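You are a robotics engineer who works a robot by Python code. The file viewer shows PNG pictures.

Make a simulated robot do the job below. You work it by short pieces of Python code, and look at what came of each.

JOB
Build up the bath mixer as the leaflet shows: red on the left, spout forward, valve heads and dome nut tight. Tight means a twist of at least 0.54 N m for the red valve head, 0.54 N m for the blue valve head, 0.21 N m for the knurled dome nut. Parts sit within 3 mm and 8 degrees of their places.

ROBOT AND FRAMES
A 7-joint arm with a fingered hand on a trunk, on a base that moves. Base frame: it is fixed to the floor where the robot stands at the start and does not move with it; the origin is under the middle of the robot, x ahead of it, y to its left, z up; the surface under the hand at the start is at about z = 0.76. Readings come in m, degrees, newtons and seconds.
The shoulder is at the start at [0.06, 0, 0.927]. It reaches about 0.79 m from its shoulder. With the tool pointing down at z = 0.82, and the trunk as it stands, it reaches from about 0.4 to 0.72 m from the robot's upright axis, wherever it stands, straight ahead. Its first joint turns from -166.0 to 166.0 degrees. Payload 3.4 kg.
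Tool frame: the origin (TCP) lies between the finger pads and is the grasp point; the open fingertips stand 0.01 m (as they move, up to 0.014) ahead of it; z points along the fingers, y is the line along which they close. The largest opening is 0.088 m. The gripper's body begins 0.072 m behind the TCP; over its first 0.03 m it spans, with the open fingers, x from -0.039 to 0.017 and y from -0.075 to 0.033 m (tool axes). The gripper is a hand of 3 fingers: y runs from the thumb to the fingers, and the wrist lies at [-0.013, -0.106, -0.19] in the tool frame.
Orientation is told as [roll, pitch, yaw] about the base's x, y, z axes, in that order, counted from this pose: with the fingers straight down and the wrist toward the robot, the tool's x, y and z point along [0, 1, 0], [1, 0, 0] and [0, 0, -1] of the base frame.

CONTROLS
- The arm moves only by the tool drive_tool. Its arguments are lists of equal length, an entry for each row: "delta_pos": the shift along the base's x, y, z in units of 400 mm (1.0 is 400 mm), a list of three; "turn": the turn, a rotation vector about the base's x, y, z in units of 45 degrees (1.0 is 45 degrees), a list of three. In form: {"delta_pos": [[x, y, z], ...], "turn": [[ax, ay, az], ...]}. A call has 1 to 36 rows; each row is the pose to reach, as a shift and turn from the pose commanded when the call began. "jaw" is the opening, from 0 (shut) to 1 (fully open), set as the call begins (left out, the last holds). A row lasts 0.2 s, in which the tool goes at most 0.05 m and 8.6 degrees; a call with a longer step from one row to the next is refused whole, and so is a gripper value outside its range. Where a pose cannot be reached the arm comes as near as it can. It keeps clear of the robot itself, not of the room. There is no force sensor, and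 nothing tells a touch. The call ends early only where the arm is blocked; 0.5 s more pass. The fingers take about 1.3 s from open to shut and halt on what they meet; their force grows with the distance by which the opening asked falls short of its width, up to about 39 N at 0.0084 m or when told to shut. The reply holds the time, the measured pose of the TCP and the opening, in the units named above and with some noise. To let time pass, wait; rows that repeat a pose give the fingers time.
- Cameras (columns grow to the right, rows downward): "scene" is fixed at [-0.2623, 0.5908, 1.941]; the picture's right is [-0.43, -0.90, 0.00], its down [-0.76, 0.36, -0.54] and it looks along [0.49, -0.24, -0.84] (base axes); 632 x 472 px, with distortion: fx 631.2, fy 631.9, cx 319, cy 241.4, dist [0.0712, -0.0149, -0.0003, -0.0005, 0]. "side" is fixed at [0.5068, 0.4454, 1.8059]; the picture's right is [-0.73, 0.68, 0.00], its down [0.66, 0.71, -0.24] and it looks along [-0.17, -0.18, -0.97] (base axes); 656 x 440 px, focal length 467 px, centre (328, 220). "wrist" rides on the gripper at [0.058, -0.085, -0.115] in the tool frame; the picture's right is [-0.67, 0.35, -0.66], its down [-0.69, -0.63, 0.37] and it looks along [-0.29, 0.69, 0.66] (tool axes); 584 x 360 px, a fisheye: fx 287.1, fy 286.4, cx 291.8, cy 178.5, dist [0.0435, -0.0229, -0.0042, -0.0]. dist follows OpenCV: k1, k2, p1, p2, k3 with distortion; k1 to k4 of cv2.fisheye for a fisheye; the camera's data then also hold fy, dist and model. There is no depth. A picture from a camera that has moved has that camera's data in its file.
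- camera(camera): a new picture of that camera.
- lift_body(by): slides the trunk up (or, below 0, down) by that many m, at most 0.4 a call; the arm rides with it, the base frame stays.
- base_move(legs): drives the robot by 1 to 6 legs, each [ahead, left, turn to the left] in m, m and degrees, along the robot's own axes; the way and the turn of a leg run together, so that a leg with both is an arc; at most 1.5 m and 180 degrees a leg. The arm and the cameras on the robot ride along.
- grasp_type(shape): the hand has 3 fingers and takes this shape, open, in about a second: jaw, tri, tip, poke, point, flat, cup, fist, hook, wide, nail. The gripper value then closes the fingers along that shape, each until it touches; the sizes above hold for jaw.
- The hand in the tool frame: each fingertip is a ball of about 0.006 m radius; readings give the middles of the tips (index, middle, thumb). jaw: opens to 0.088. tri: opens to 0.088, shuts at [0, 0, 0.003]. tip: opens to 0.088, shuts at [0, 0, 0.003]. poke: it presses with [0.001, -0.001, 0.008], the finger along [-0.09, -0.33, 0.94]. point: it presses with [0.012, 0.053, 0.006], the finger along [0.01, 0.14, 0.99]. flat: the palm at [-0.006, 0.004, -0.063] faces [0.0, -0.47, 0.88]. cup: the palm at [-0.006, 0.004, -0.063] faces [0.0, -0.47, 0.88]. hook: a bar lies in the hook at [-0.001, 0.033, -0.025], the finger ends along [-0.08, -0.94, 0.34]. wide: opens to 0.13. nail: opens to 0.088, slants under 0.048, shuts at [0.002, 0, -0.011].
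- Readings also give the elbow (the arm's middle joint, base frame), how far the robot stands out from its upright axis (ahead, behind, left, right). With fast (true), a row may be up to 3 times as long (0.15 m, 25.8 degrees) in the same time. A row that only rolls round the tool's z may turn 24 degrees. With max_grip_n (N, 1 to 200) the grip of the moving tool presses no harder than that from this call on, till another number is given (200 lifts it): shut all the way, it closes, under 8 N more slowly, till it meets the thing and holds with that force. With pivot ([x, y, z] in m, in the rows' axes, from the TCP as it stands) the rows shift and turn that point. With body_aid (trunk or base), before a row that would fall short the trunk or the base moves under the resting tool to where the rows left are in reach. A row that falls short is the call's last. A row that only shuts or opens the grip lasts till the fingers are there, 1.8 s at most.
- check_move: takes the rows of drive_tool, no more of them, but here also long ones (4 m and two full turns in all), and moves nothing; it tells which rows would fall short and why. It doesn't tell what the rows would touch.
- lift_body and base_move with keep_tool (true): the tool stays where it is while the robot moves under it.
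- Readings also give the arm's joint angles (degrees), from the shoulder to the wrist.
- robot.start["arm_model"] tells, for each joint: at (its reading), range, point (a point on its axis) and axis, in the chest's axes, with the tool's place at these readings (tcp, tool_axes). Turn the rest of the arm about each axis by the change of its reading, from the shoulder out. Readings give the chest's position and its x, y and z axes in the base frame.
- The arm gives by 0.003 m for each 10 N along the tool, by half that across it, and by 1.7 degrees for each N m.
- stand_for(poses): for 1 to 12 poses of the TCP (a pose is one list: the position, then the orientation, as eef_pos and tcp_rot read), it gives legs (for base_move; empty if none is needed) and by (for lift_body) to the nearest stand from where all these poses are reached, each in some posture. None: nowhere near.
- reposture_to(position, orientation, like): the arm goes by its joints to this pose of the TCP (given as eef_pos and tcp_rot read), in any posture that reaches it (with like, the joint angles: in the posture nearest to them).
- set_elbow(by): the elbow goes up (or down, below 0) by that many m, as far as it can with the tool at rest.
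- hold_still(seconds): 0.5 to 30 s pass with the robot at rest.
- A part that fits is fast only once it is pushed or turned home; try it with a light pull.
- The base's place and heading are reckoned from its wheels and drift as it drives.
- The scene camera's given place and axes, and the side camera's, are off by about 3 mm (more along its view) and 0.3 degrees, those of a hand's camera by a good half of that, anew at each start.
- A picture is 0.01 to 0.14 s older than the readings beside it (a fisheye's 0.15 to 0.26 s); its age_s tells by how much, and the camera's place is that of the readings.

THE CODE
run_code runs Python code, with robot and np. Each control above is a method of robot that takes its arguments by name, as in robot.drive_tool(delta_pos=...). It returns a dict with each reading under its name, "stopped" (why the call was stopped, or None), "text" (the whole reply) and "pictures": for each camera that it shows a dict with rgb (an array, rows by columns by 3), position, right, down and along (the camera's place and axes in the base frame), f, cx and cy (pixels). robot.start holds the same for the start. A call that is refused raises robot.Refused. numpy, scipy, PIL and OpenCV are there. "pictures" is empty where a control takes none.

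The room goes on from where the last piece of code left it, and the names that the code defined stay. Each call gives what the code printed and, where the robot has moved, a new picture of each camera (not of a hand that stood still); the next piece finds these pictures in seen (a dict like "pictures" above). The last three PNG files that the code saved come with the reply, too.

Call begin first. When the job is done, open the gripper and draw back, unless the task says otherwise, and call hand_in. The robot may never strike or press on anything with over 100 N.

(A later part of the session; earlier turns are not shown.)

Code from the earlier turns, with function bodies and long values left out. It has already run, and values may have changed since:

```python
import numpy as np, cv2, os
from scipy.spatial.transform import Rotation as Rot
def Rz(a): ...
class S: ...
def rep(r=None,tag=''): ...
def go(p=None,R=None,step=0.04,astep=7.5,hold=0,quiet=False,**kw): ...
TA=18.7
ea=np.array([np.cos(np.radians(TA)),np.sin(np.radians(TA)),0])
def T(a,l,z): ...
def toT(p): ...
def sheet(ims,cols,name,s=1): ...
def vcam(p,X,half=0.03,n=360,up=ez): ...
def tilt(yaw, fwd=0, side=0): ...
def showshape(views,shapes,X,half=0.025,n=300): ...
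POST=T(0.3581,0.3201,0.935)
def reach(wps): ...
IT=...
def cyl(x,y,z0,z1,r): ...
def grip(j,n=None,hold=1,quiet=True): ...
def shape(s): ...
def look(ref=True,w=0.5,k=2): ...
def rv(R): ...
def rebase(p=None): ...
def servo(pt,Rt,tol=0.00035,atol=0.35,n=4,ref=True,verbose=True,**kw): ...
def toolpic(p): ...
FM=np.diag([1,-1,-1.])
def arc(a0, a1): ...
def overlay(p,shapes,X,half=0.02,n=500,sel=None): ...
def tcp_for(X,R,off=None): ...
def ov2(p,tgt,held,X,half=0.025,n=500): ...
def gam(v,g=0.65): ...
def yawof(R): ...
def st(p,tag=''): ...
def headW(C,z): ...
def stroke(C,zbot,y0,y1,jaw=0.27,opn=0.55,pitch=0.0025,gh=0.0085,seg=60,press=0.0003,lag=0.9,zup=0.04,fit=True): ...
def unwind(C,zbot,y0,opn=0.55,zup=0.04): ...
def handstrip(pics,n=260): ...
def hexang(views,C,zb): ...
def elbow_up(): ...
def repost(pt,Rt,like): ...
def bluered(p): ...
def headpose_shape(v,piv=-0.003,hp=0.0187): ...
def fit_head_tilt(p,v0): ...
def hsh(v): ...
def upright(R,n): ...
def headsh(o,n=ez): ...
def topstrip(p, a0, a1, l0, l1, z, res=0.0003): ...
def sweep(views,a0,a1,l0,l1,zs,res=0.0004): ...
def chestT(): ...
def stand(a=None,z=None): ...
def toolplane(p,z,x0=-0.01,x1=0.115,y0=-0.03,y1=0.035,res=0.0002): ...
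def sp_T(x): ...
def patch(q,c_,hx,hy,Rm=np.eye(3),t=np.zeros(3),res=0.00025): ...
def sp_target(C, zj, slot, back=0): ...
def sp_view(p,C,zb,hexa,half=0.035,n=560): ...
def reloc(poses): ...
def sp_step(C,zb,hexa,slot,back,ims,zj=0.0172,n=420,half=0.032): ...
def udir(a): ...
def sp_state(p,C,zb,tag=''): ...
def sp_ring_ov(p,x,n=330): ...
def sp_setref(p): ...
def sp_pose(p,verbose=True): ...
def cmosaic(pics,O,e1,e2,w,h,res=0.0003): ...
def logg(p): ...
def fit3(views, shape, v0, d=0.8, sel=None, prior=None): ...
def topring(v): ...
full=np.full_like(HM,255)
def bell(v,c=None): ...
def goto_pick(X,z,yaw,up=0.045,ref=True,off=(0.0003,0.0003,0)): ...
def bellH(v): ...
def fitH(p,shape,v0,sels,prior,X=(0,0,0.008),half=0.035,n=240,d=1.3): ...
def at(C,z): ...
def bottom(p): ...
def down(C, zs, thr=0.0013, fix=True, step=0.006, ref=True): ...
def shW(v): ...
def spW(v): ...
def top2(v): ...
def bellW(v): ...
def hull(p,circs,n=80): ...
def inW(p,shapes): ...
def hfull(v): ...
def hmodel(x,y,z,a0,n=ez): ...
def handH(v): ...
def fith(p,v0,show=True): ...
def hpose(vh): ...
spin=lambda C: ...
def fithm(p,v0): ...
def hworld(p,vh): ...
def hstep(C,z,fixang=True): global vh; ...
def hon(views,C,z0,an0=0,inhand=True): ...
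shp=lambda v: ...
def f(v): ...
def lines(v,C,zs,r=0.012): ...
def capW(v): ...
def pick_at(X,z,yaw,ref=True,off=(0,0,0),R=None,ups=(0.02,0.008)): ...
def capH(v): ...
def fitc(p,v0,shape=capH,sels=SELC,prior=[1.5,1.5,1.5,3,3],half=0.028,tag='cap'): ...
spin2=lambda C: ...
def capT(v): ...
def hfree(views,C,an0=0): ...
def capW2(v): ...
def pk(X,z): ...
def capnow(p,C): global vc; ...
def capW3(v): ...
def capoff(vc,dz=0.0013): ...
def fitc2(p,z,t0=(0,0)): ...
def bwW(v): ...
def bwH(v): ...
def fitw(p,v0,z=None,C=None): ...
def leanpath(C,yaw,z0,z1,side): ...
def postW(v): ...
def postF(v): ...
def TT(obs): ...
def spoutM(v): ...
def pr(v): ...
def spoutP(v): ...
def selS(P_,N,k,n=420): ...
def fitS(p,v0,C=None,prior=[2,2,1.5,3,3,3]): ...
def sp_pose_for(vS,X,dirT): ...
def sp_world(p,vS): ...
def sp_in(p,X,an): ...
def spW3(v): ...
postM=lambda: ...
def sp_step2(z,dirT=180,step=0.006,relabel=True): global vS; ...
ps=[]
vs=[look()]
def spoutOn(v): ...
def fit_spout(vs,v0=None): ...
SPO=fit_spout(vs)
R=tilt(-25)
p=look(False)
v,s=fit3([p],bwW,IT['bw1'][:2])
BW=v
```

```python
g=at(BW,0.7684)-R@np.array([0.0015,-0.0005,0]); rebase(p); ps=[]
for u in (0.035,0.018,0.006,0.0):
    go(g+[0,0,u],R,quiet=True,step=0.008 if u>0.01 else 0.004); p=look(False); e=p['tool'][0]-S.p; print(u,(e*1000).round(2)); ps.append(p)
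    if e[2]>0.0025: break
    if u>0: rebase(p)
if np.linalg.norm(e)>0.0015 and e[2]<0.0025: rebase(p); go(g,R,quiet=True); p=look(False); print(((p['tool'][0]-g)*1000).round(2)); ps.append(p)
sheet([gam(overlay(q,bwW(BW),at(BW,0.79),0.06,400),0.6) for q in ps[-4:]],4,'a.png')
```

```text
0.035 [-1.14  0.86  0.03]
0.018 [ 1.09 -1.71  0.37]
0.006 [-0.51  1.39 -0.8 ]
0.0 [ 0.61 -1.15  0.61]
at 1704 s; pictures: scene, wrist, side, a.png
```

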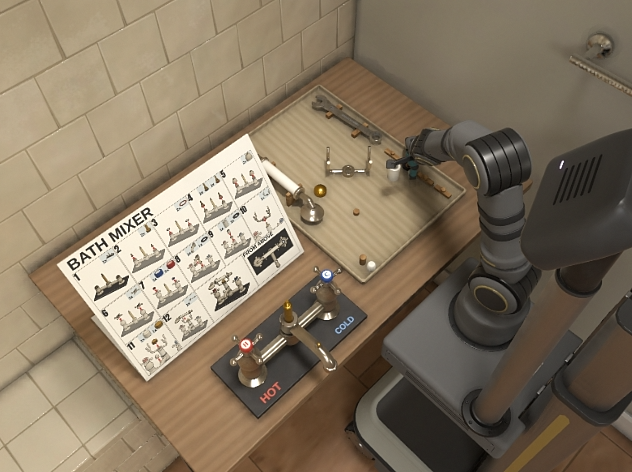

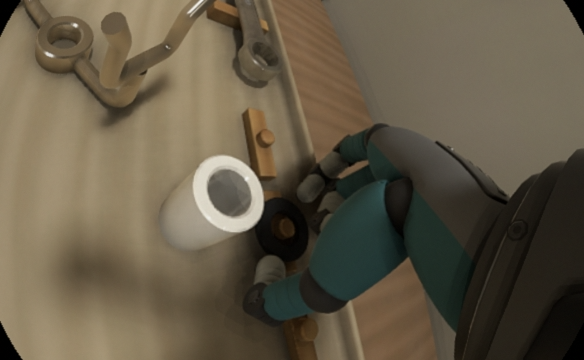

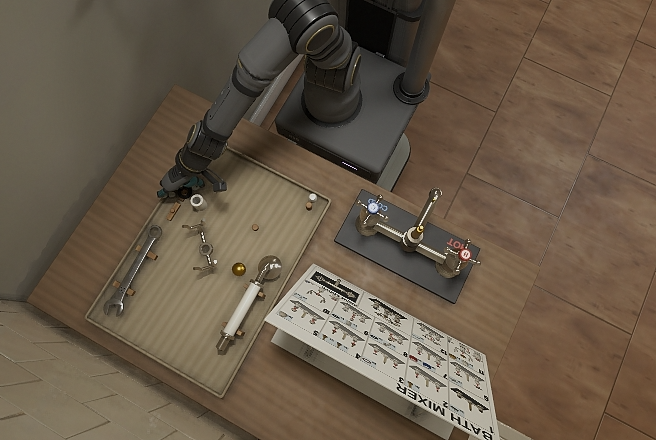

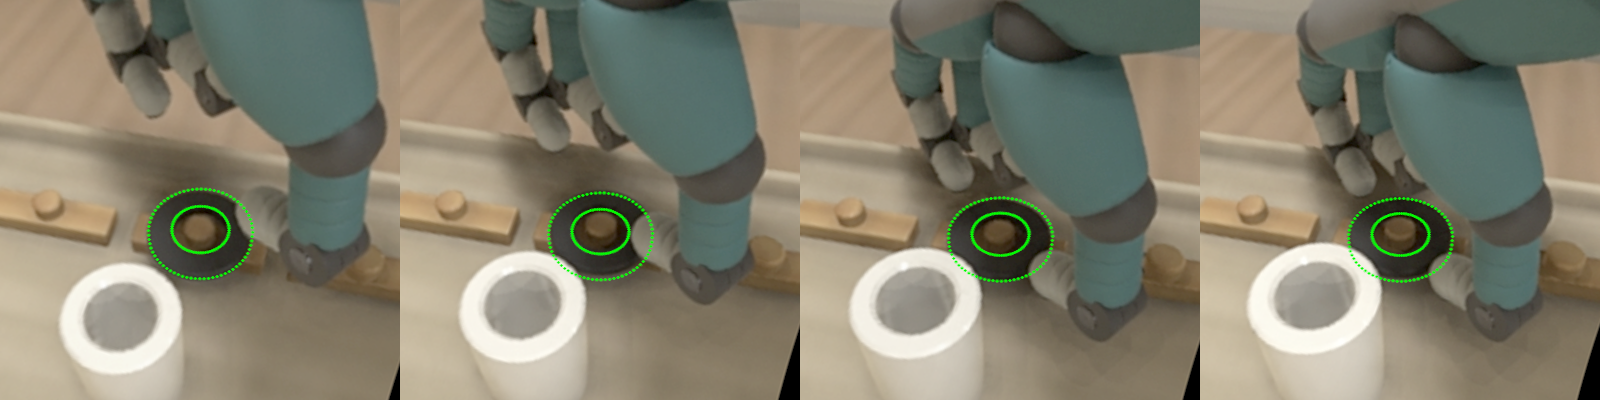

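```python
grip(0.0,5,hold=3); p0=look(False); print(S.last['opening'],S.last['fingertips'])
go(S.p+[0,0,0.008],step=0.004,quiet=True); go(S.p+[0,0,0.05],step=0.008,quiet=True); p1=look(False)
vb=fitw(p1,np.array([0.0015,0.0005,0.0066,0,0.001]))
sheet([gam(q,0.55) for q in showshape([toolpic(q) for q in (p0,p1)],bwH(vb),np.array([0,0,0.005]),0.035,500)],2,'a.png')
```

```text
0.0275 [[0.002, 0.0193, -0.0104], [-0.0077, -0.0029, -0.0478], [0.0001, -0.0219, -0.0111]]
washer [3.62 2.66 6.6 ] tilt [-2.8 -0.8] 0.608 open 0.027
at 1709 s; pictures: scene, wrist, side, a.png
```

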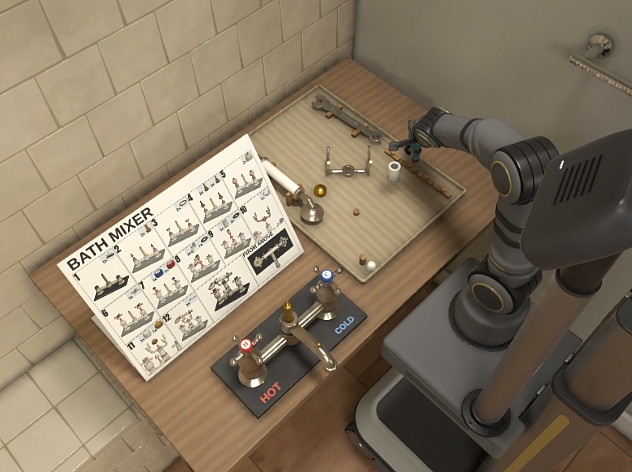

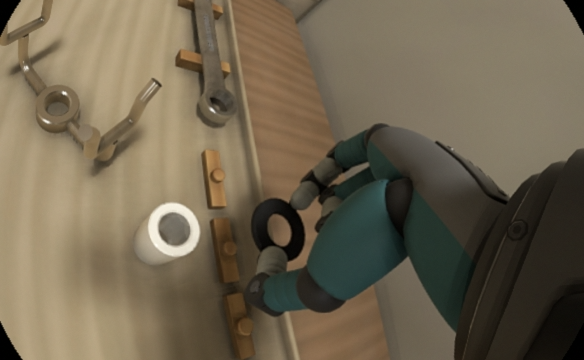

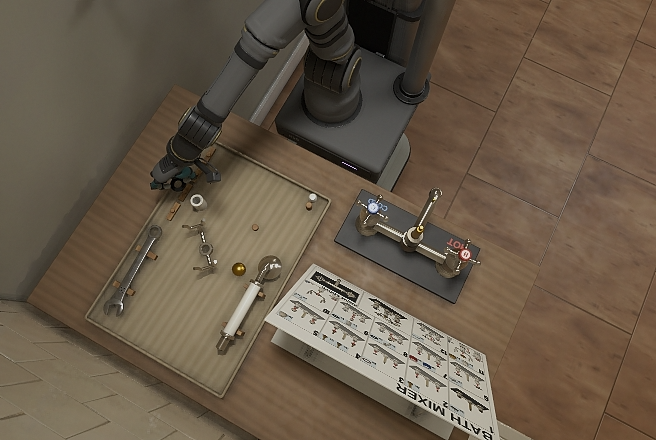

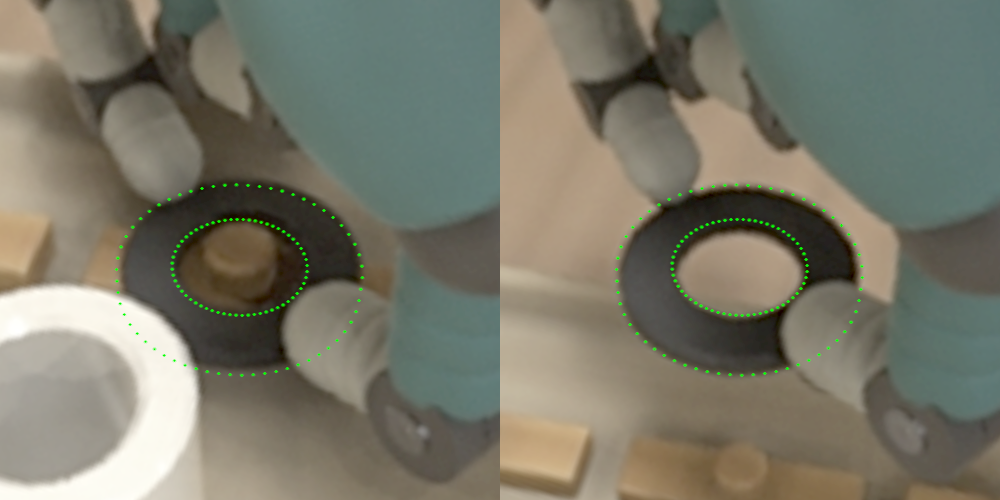

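```python
go(T(0.50,-0.17,0.90),step=0.02,quiet=True)
wps=[(T(0.55,-0.10,0.95),tilt(15)),(T(0.52,0.02,0.99),tilt(45)),(T(0.43,0.17,1.0),tilt(60)),(T(0.3581,0.3201,0.985),tilt(62))]
for w in wps: go(*w,quiet=True,step=0.025,astep=6); print(S.last['joint angles'],S.last['opening'])
p=look(); vb=fitw(p,vb,z=0.0056,C=POST); S.off=vb[:3]-np.array([0,0,0.0015])
Rt=tilt(62); p=servo(tcp_for(at(POST,0.945),Rt),Rt,step=0.015,n=2); vb=fitw(p,vb,C=POST); S.off=vb[:3]-np.array([0,0,0.0015]); rebase(p)
ps=[p]+down(POST,[0.930,0.924,0.919,0.915],thr=0.0025,step=0.005); vb=fitw(ps[-1],vb,C=POST)
sheet([gam(ov2(q,postM(),bwH(vb),at(POST,0.925),0.04,400),0.65) for q in ps],3,'a.png')
```

```text
[-10.2, -0.3, -28.2, 105.5, 13.2, 39.2, -21.9] 0.0274
[-17.4, -7.5, -22.2, 104.9, 20.1, 51.6, -40.1] 0.0277
[-25.0, -20.1, -3.6, 115.3, 14.0, 50.5, -25.5] 0.027
[-26.6, -13.3, 23.8, 110.9, 0.5, 44.7, 8.0] 0.027
washer [3.57 2.06 5.6 ] tilt [-3.1 -1.5] 0.635 open 0.027 [ -4.9  -1.9 991.4]
 servo [ 1.37  0.9  -1.38] [ 0.1  -0.03  0.04] 88
 servo [-1.01  0.43  0.14] [ 0.09 -0.04  0.03] 89
washer [3.63 2.44 5.6 ] tilt [-5.2 -1.9] 0.598 open 0.027 [  0.8  -0.7 946.4]
z 930.0 e [ 0.31  0.07 -1.45] rot [-0.01 -0.03 -0.  ] bottom [  0.3   0.1 928.5] open 0.027 lm 91
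z 924.0 e [-0.26 -0.71  1.74] rot [ 0.12 -0.05  0.01] bottom [ -0.3  -0.7 925.7] open 0.0286 lm 90
z 919.0 e [-0.4  -1.02  0.64] rot [ 0.36 -0.19  0.06] bottom [ -0.4  -1.1 919.6] open 0.0277 lm 92
z 915.0 e [-0.08 -0.93  3.68] rot [ 0.53 -0.22  0.09] bottom [ -0.1  -1.  918.7] open 0.0275 lm 95
contact
washer [3.26 2.12 5.6 ] tilt [-11.9   4.8] 0.325 open 0.0275 [  0.4  -0.9 920.2]
at 1727 s; pictures: scene, wrist, side, a.png
```

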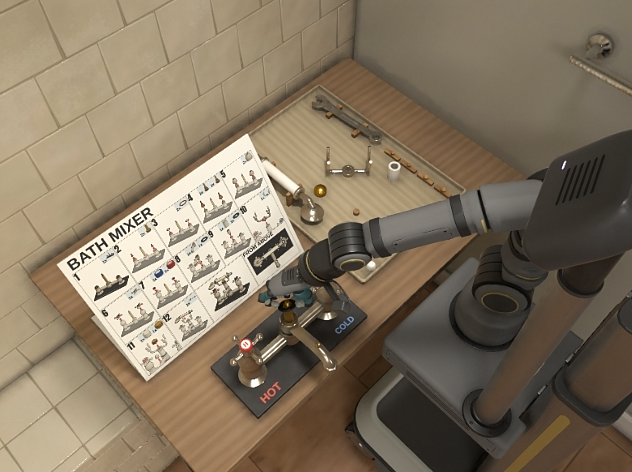

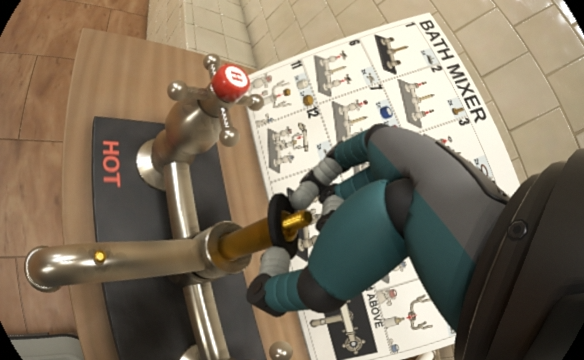

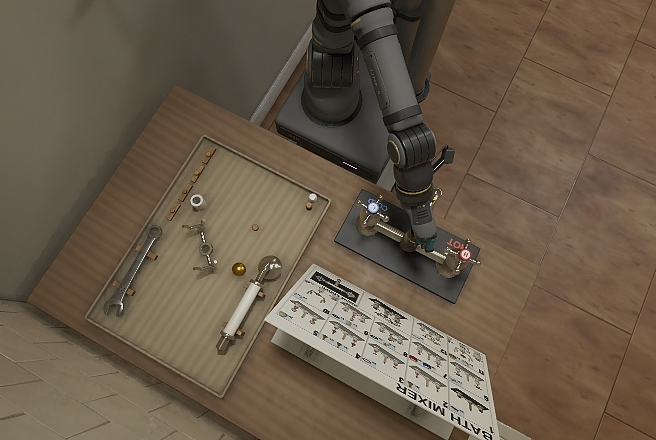

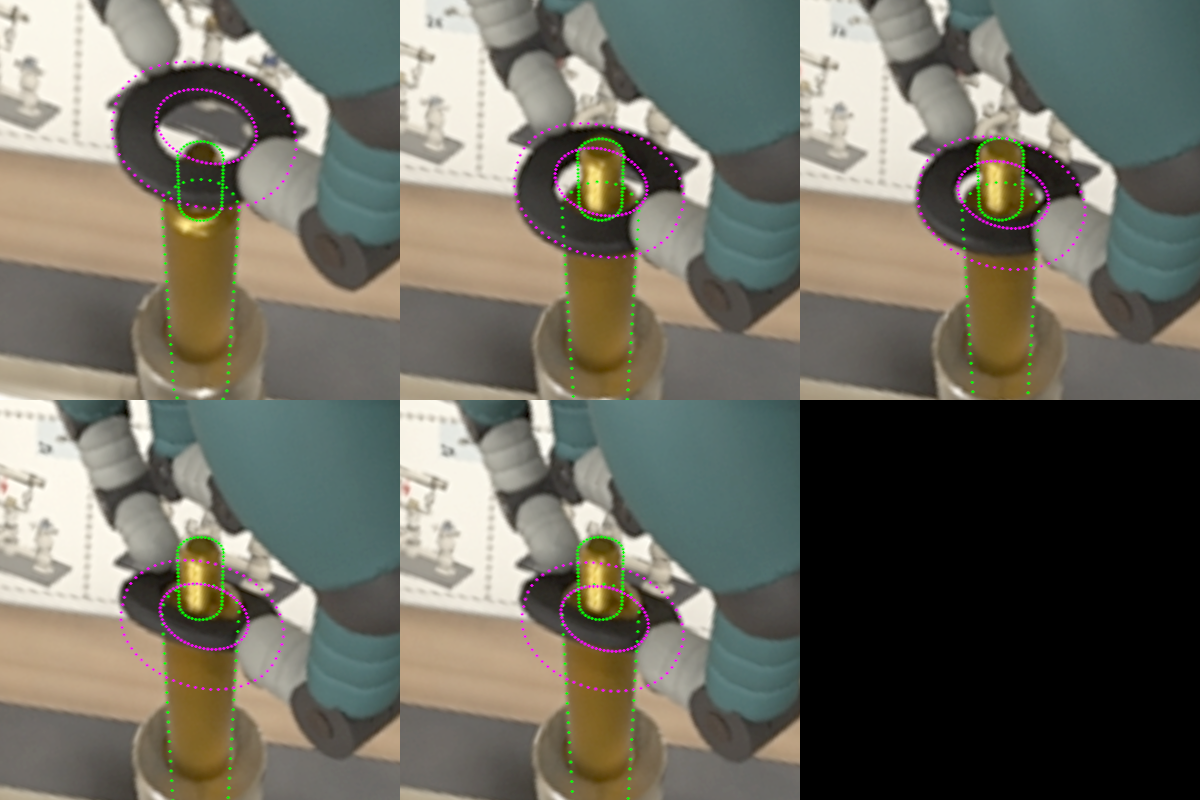

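```python
go(S.p+[0,0,0.0075],quiet=True,step=0.004); pa=look(); st(pa); rebase(pa)
xd=S.R[:,0]; cd=S.R@np.array([0.58,-0.83,0]); cd/=np.linalg.norm(cd)
go(S.p+0.0018*xd+0.001*cd,quiet=True); pb=look(); st(pb)
vb2=fitw(pb,np.array([0.003,0.002,0.0056,-0.009,0.0]),C=POST)
sheet([gam(ov2(q,postM(),bwH(vb2),at(POST,0.925),0.03,600),0.6) for q in (pa,pb)],2,'a.png')
```

```text
yaw 62.0 e [-0.04 -0.58 -1.25] rot [ 0.25 -0.13  0.06] bottom z 921.2 open 0.0261 lm 92
 yaw 62.0 e [ 1.69 -0.27  0.08] rot [ 0.01  0.04 -0.11] bottom z 921.3 open 0.026 lm 96
washer [2.7  2.71 5.6 ] tilt [-22.5   2.7] 0.39 open 0.026 [ -0.1  -1.1 922.8]
at 1730 s; pictures: scene, wrist, side, a.png
```

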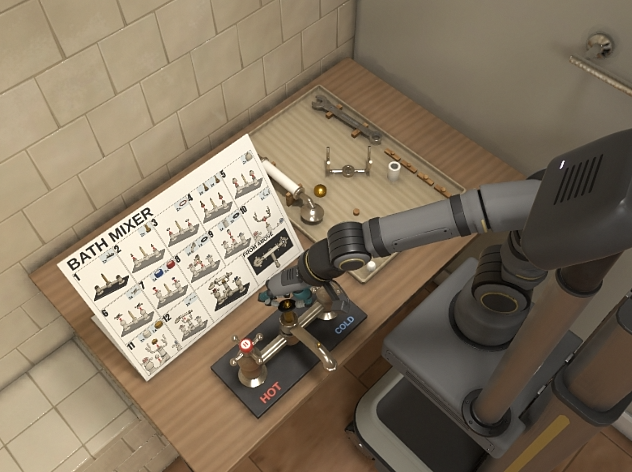

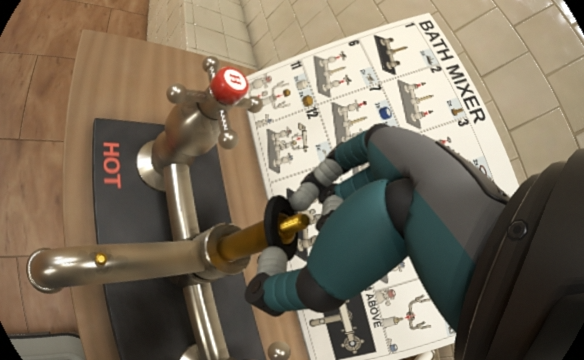

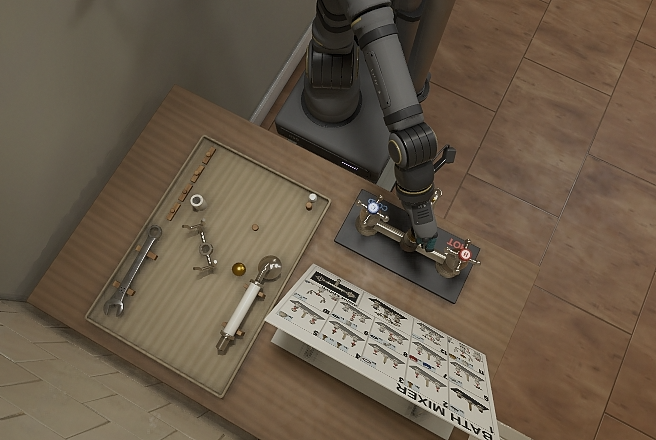

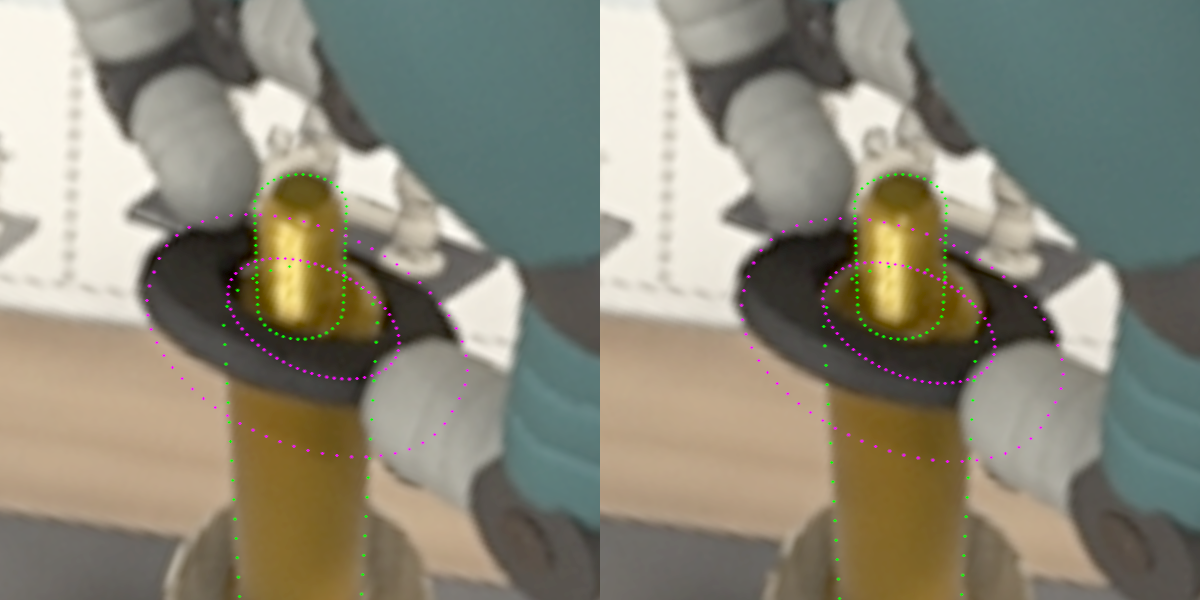

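```python
rebase(pb); go(S.p+[0,0,0.007],quiet=True,step=0.003); p=look(); st(p)
def bwH(v):
    n=np.array([v[3],v[4],0.02]); n/=np.linalg.norm(n); o=np.array(v[:3])   # o = centre of the top face
    return [[(o,0.0166,n),(o-0.003*n,0.0166,n)],[(o,0.0092,n)]]
def fitw6(p,v0,C=POST):
    q=vcam(toolpic(p),np.array([0,0,0.005]),0.032,240); res=[]
    sel=lambda P_,N,k:(arc(85,225)(P_,N,k)|arc(285,5)(P_,N,k)) if k==0 else arc(20,200)(P_,N,k)
    for dv in ([0,0,0,0,0],[0,0,0,-4,0],[0,0,0,4,0],[0,0,0,0,-3],[0,0,0,0,3]):
        res.append(fit3([q],bwH,np.array(v0)+np.array(dv)*1e-3,d=1.4,sel=sel,prior=[3,3,3,10,10]))
    v,s=max(res,key=lambda r:r[1]); tp,tR=p['tool']; n=np.array([v[3],v[4],0.02]); n/=np.linalg.norm(n)
    print('washer',(v[:3]*1000).round(2),'tilt',np.degrees(np.arctan(v[3:]/0.02)).round(1),round(float(s),3),'open',S.last['opening'],'world',((tp+tR@FM@(v[:3]-0.0015*n)-at(C,0))*1000).round(1),'wtilt',np.degrees((tR@FM@n)[:2]).round(1)); return v
vb=fitw6(p,[0.002,0.001,0.006,-0.013,-0.001])
sheet([gam(ov2(p,postM(),bwH(vb),at(POST,0.925),0.03,600),0.6)],1,'a.png')
```

```text
yaw 61.9 e [-2.43 -0.64 -1.14] rot [-0.09 -0.07  0.1 ] bottom z 927.2 open 0.0167 lm 91
washer [ 1.73 -1.14  7.03] tilt [-29.4   7.8] 0.36 open 0.0167 world [ -0.5   1.7 928.8] wtilt [ 21.4 -19.1]
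at 1732 s; pictures: scene, wrist, side, a.png
```

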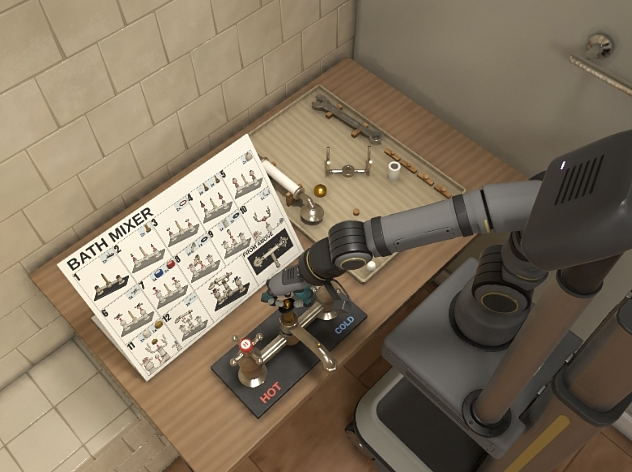

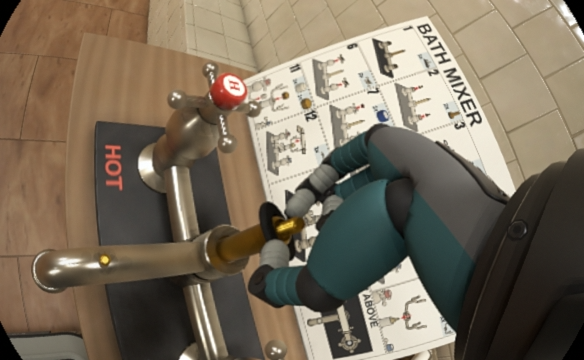

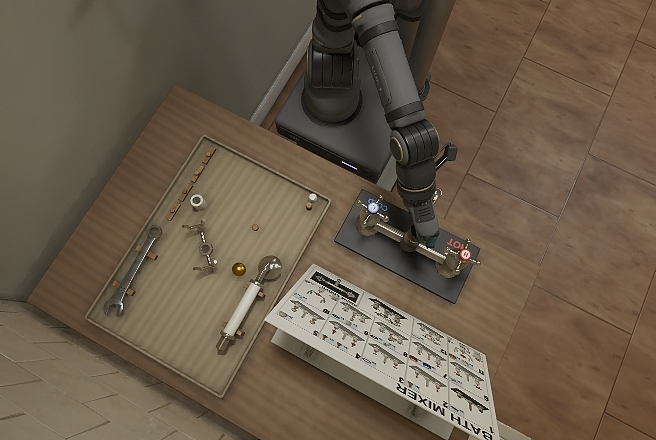

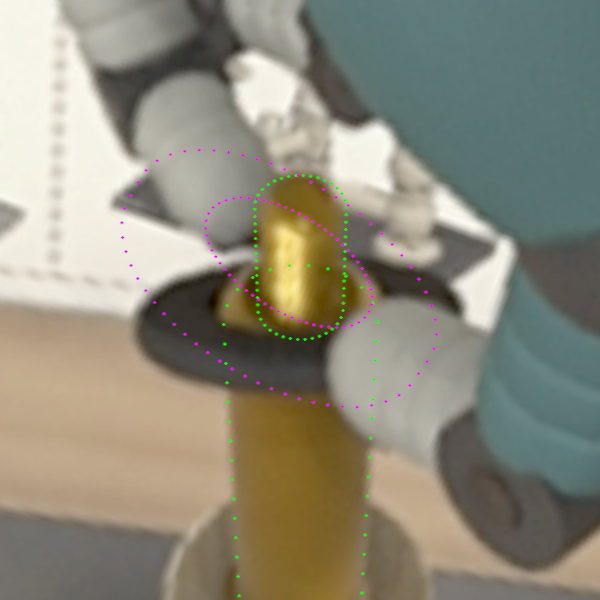

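```python
grip(0.40,hold=1); go(S.p+[0,0,0.035],quiet=True,step=0.01); vs=[look()]
go(R=tilt(115),quiet=True); vs.append(look())
go(R=tilt(10),quiet=True); vs.append(look())
for q in vs: q['mask']=full
res=[fit3(vs,bwH,[POST[0],POST[1],0.921,0.02*np.tan(np.radians(t))*np.cos(np.radians(a_)),0.02*np.tan(np.radians(t))*np.sin(np.radians(a_))],d=1.0) for t in (20,30) for a_ in (0,27,55)]
v,s=max(res,key=lambda r:r[1]); print(((v[:3]-at(POST,0))*1000).round(1),'tilt',np.degrees(np.arctan(np.linalg.norm(v[3:])/0.02)).round(1),'toward',np.degrees(np.arctan2(v[4],v[3])).round(0),s); WV=v
sheet([gam(q,0.6) for q in showshape(vs,bwH(v),at(POST,0.92),0.03,500)],3,'a.png')
```

```text
[  1.    1.2 923.1] tilt 27.6 toward 31.0 0.83510303
at 1743 s; pictures: scene, wrist, side, a.png
```

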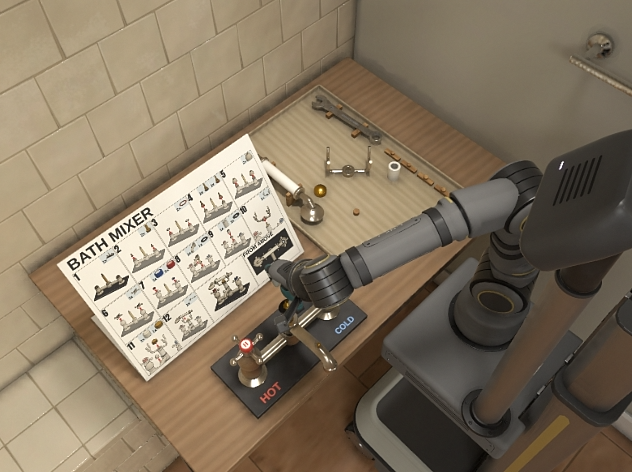

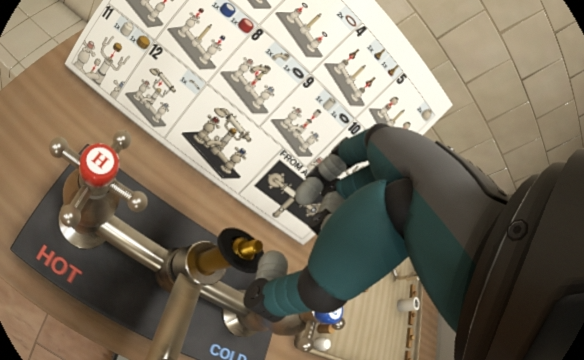

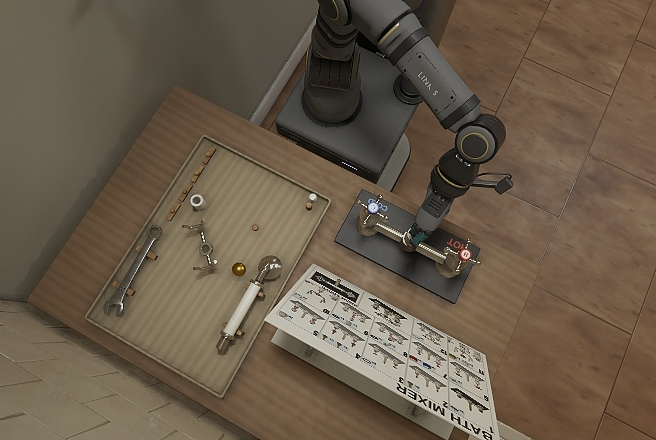

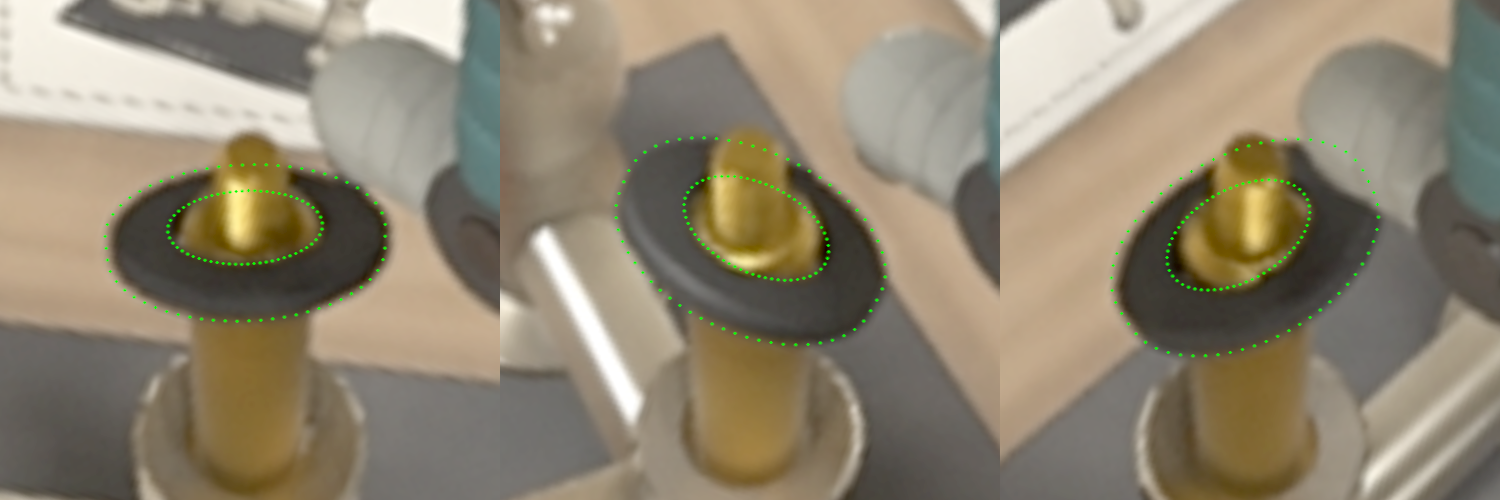

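```python
go(at(POST,0.975),tilt(70),quiet=True); go(R=tilt(118),quiet=True); shape('poke'); print(S.last['fingertips'])
Rp=tilt(118); hd=udir(211); tipo=np.array([0.0015,0.0012,0.0023])
def pk2(r,z): return at(POST,z+0.006)+r*hd-Rp@tipo
p=servo(pk2(0.0132,0.938),Rp,n=2,step=0.012); rebase(p); ps=[p]
for r,z in ((0.0132,0.931),(0.0138,0.928),(0.0145,0.925),(0.0152,0.922)):
    go(pk2(r,z),quiet=True,step=0.003); p=look(); e=p['tool'][0]-S.p; print(z,(e*1000).round(1),rv(p['tool'][1]@S.R.T).round(1)); ps.append(p)
    if np.linalg.norm(e)>0.003: break
sheet([gam(vcam(q,at(POST,0.91),0.05,400),0.6) for q in ps],3,'a.png')
```

```text
[[0.001, 0.0034, 0.0032], [-0.0078, -0.0034, -0.0376], [0.01, 0.0022, -0.0317]]
 servo [ 1.26 -1.91  0.66] [-0.09  0.1   0.04] 35
 servo [-0.25 -0.18 -0.83] [ 0.4  -0.09  0.03] 33
0.931 [-0.3  0.5 -0.6] [ 0. -0.  0.]
0.928 [0.1 0.5 0.2] [-0. -0.  0.]
0.925 [0.3 0.6 0. ] [ 0. -0. -0.]
0.922 [-0.1  1.   0. ] [-0.  0.  0.]
at 1757 s; pictures: scene, wrist, side, a.png
```

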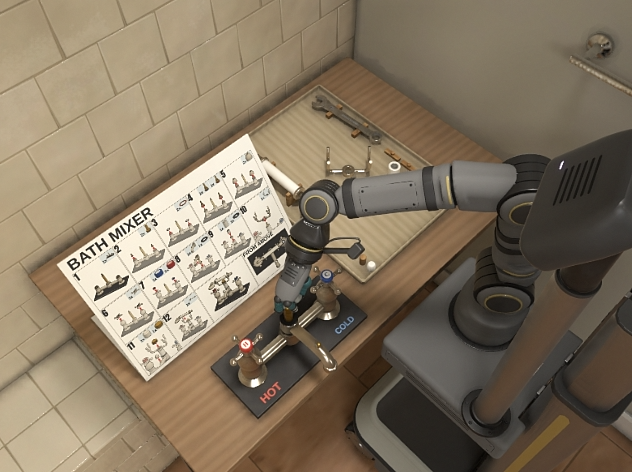

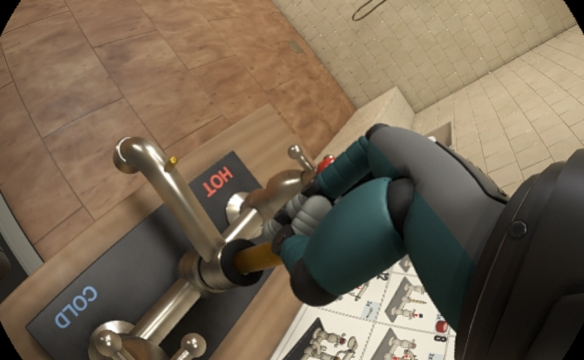

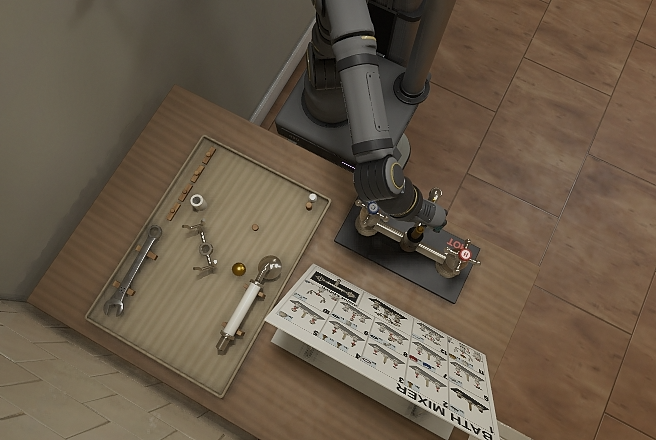

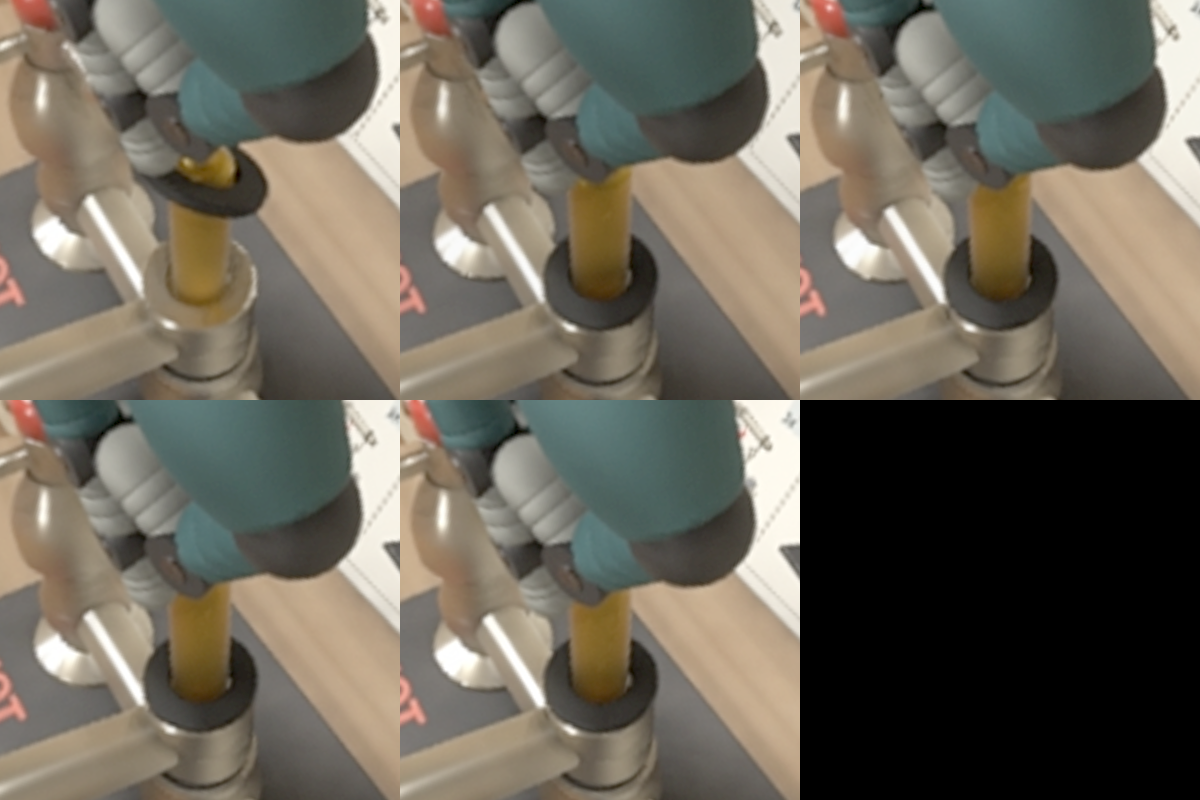

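```python
go(S.p+[0,0,0.055],quiet=True,step=0.012); go(T(0.38,0.28,1.0),tilt(80),quiet=True); go(T(0.50,0.04,0.99),tilt(50),quiet=True); go(T(0.52,-0.12,0.92),tilt(35),quiet=True)
shape('tri'); grip(0.42,200)
V8=[]
for w in [(T(0.496,-0.14,0.865),tilt(55)),(T(0.496,-0.14,0.85),tilt(5))]:
    go(*w,quiet=True); V8.append(look(False)); print(S.last['joint angles']); V8[-1]['mask']=full
def slvW(v): return [cyl(v[0],v[1],0.7635,v[2],v[3]),[((v[0],v[1],v[2]),v[4])]]
v,s=fit3(V8,slvW,[IT['sleeve'][0],IT['sleeve'][1],0.806,0.014,0.009]); print((v*1000).round(1),toT(at(v,0)),s); SL=v
sheet([gam(q,0.8) for q in showshape(V8,slvW(v),at(v,0.79),0.04,500)],2,'a.png')
```

```text
[3.7, 12.5, -34.8, 109.4, 51.5, 60.1, -100.6]
[-5.0, -2.2, -29.6, 126.9, 17.2, 19.4, -25.9]
[517.   26.2 801.3  14.1   8.6] [ 0.4981 -0.1409  0.    ] 0.726123
at 1771 s; pictures: scene, wrist, side, a.png
```

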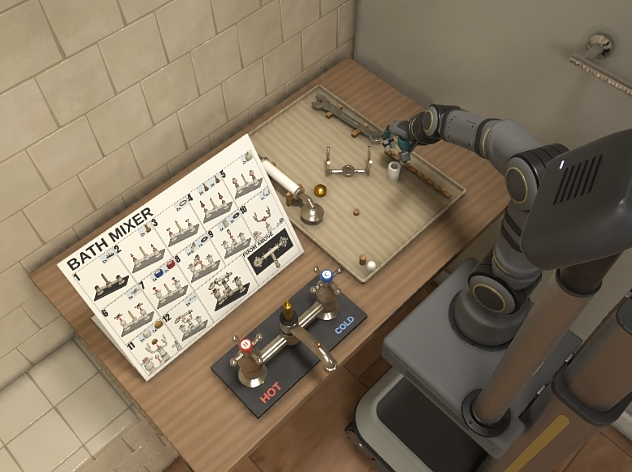

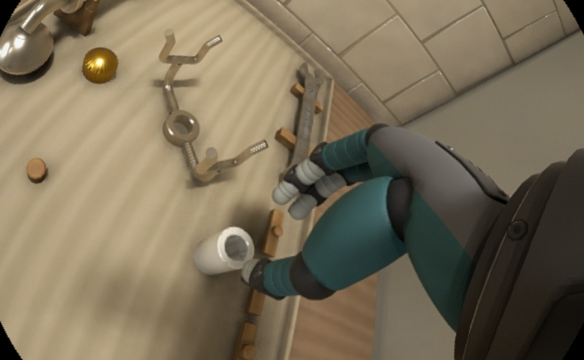

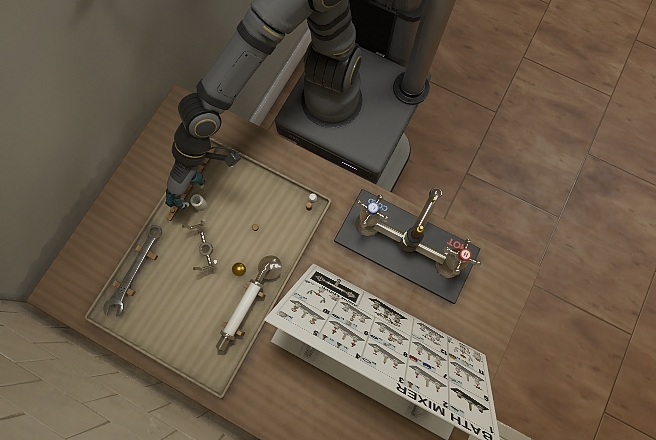

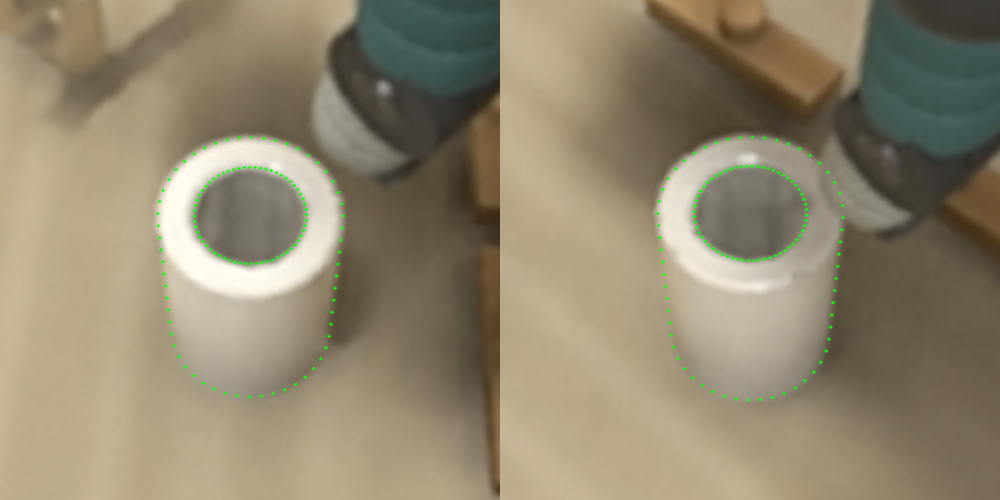

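```python
p=pick_at(SL,0.791,5,ref=False,off=(0.0002,0.0003,0),ups=(0.028,0.01))
grip(0.21,16,hold=2); p0=look(False); print(S.last['opening'],S.last['fingertips'],((p0['tool'][0]-S.p)*1000).round(2))
go(S.p+[0,0,0.02],step=0.006,quiet=True); go(S.p+[0,0,0.06],step=0.02,quiet=True); p1=look(False); print(S.last['opening'])
tp,tR=p0['tool']; o0=FM@tR.T@(at(SL,0.7635)-tp); print(o0*1000); SLH=0.0385
def slvH(v):
    n=np.array([v[3],v[4],0.02]); n/=np.linalg.norm(n); o=np.array(v[:3])
    return [[(o,0.0141,n),(o+SLH*n,0.0141,n)],[(o+SLH*n,0.0086,n)]]
def fitsl(p,v0,C=None,pz=0.7):
    q=vcam(toolpic(p),np.array([0,0,-0.005]),0.036,240); sel=lambda P_,N,k:arc(70,275)(P_,N,k) if k==0 else arc(30,300)(P_,N,k)
    v,s=fit3([q],lambda u:slvH([u[0],u[1],v0[2],u[2],u[3]]),[v0[0],v0[1],v0[3],v0[4]],d=1.3,sel=sel,prior=[4,4,4,4]); v=np.array([v[0],v[1],v0[2],v[2],v[3]])
    tp,tR=p['tool']; n=np.array([v[3],v[4],0.02]); n/=np.linalg.norm(n); mid=v[:3]+n*(-0.003-v[2])/n[2]
    print('sleeve',(v[:3]*1000).round(2),'at tips',(mid[:2]*1000).round(1),'tilt',np.degrees(v[3:]/0.02).round(1),round(float(s),3),'open',S.last['opening'],'' if C is None else ((tp+tR@FM@v[:3]-at(C,0))*1000).round(1),'wtilt',np.degrees((tR@FM@n)[:2]).round(1)); return v
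va=fitsl(p0,np.r_[o0,0,0]); vl=fitsl(p1,va)
sheet([gam(showshape([toolpic(q)],slvH(v_),np.array([0,0,-0.005]),0.036,500)[0],0.75) for q,v_ in ((p0,va),(p1,vl))],2,'a.png')
```

```text
servo [-0.61  0.73  0.18] [ 0.14 -0.02 -0.15] None
 servo [-0.12  0.51  0.29] [ 0.13 -0.01 -0.16] None
  above [0.19 0.25 9.2 ]
at pick [0.26 0.55 0.71]
0.0209 [[0.0084, 0.016, 0.0023], [-0.0073, 0.0175, 0.003], [0.0004, -0.0184, 0.002]] [0.27 0.65 0.73]
0.0208
[ -0.3827   0.1058 -28.2263]
sleeve [ -0.51  -0.87 -28.23] at tips [-0.5 -1.5] tilt [ 0.1 -1.5] 0.412 open 0.0208  wtilt [1.4 0.3]
sleeve [ -0.44  -0.56 -28.23] at tips [-0.5 -1.2] tilt [-0.1 -1.4] 0.556 open 0.0208  wtilt [1.4 0.2]
at 1782 s; pictures: scene, wrist, side, a.png
```

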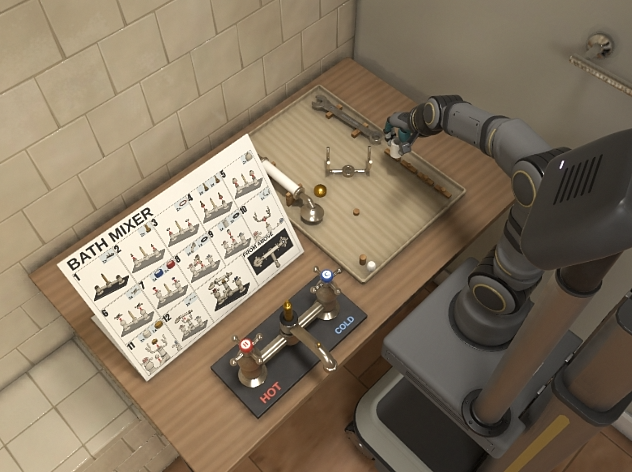

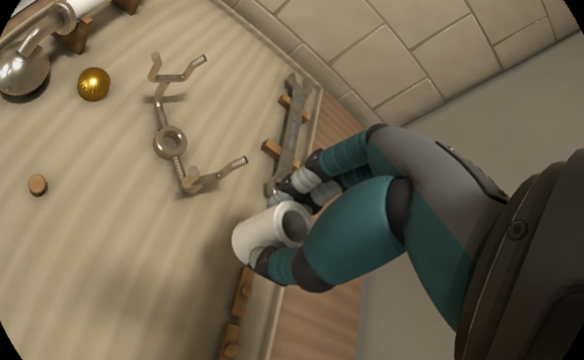

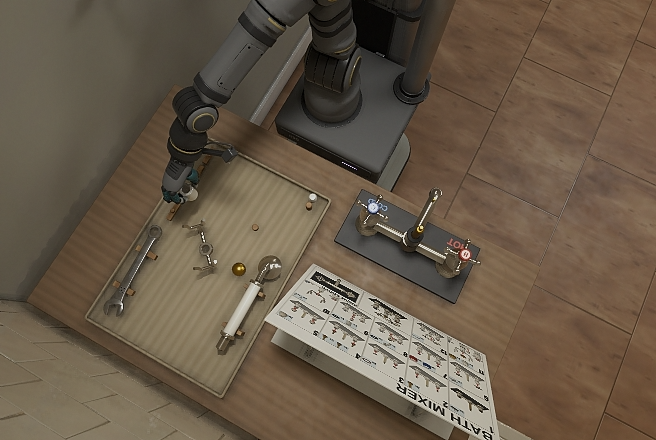

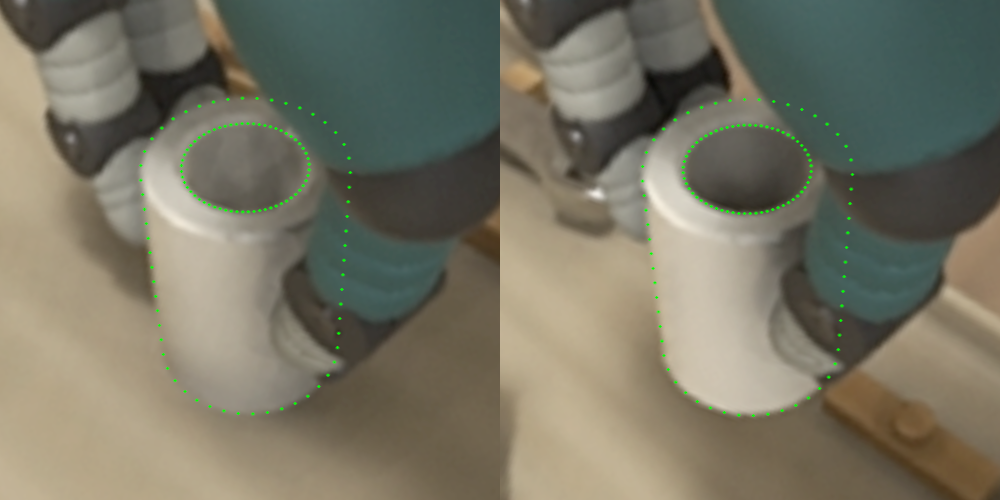

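```python
SLH=0.0398
wps=[(T(0.54,-0.10,0.97),tilt(20)),(T(0.52,0.02,1.01),tilt(45)),(T(0.43,0.17,1.02),tilt(60)),(T(0.3581,0.3201,1.01),tilt(62))]
for w in wps: go(*w,quiet=True,step=0.03,astep=6)
rep(); p=look(); vl=fitsl(p,vl,POST); S.off=vl[:3].copy()
Rt=tilt(62); p=servo(tcp_for(at(POST,0.943),Rt),Rt,step=0.015,n=2); vl=fitsl(p,vl,POST); S.off=vl[:3].copy(); rebase(p)
ps=[p]+down(POST,[0.930,0.926],thr=0.0025,step=0.005); rebase(ps[-1]); vl=fitsl(ps[-1],vl,POST); S.off=vl[:3].copy()
ps+=down(POST,[0.924,0.9215,0.919,0.915],thr=0.0018,step=0.004); vl=fitsl(ps[-1],vl,POST)
sheet([gam(ov2(q,postM(),[],at(POST,0.935),0.045,380),0.7) for q in ps],4,'a.png')
```

```text
t 1789.6 pos [0.2334, 0.4189, 1.0118] rot [0.1, 0.2, 62.3] open 0.0206 err mm [-0.2 -0.3  1.6] deg [-0.1  0.2  0.1] q [-31.4, -12.7, 19.4, 105.8, -0.8, 49.6, 8.7] 
sleeve [ -0.91  -0.33 -28.23] at tips [-0.3 -0.2] tilt [1.3 0.3] 0.523 open 0.0206 [ -0.8  -0.8 983.8] wtilt [-1.2  0.4]
 servo [ 1.29  1.17 -1.02] [ 0.12 -0.2  -0.08] 81
 servo [ 0.11 -1.07 -0.25] [-0.08  0.49 -0.08] 81
sleeve [ -0.89  -0.06 -28.23] at tips [-0.3 -0.1] tilt [ 1.4 -0.1] 0.558 open 0.0206 [ -0.    0.9 943.3] wtilt [-1.7  0.6]
z 930.0 e [ 0.54 -0.06  0.41] rot [ 0.02 -0.    0.  ] bottom [  0.5  -0.1 930.4] open 0.0205 lm 83
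z 926.0 e [-0.05 -0.83  0.31] rot [-0.01 -0.02 -0.  ] bottom [ -0.   -0.8 926.3] open 0.0205 lm 83
sleeve [ -1.45   0.11 -28.23] at tips [-0.6 -0.2] tilt [ 1.8 -0.6] 0.543 open 0.0205 [  0.4  -1.3 926.3] wtilt [-1.8  1.4]
z 924.0 e [-0.01  0.29 -0.05] rot [0.01 0.03 0.02] bottom [ -0.    0.3 924. ] open 0.0205 lm 83
z 921.5 e [ 0.03  0.31 -0.3 ] rot [-0.01  0.02  0.02] bottom [  0.    0.3 921.2] open 0.0205 lm 83
z 919.0 e [0.09 0.26 0.35] rot [-0.01  0.03  0.02] bottom [  0.1   0.3 919.4] open 0.0205 lm 83
z 915.0 e [0.04 0.15 0.17] rot [0.   0.01 0.01] bottom [  0.    0.2 915.2] open 0.0205 lm 87
sleeve [ -1.96   0.02 -28.23] at tips [-0.6 -0.2] tilt [ 3.1 -0.4] 0.55 open 0.0205 [  0.5  -0.  915.2] wtilt [-3.   1.8]
at 1801 s; pictures: scene, wrist, side, a.png
```

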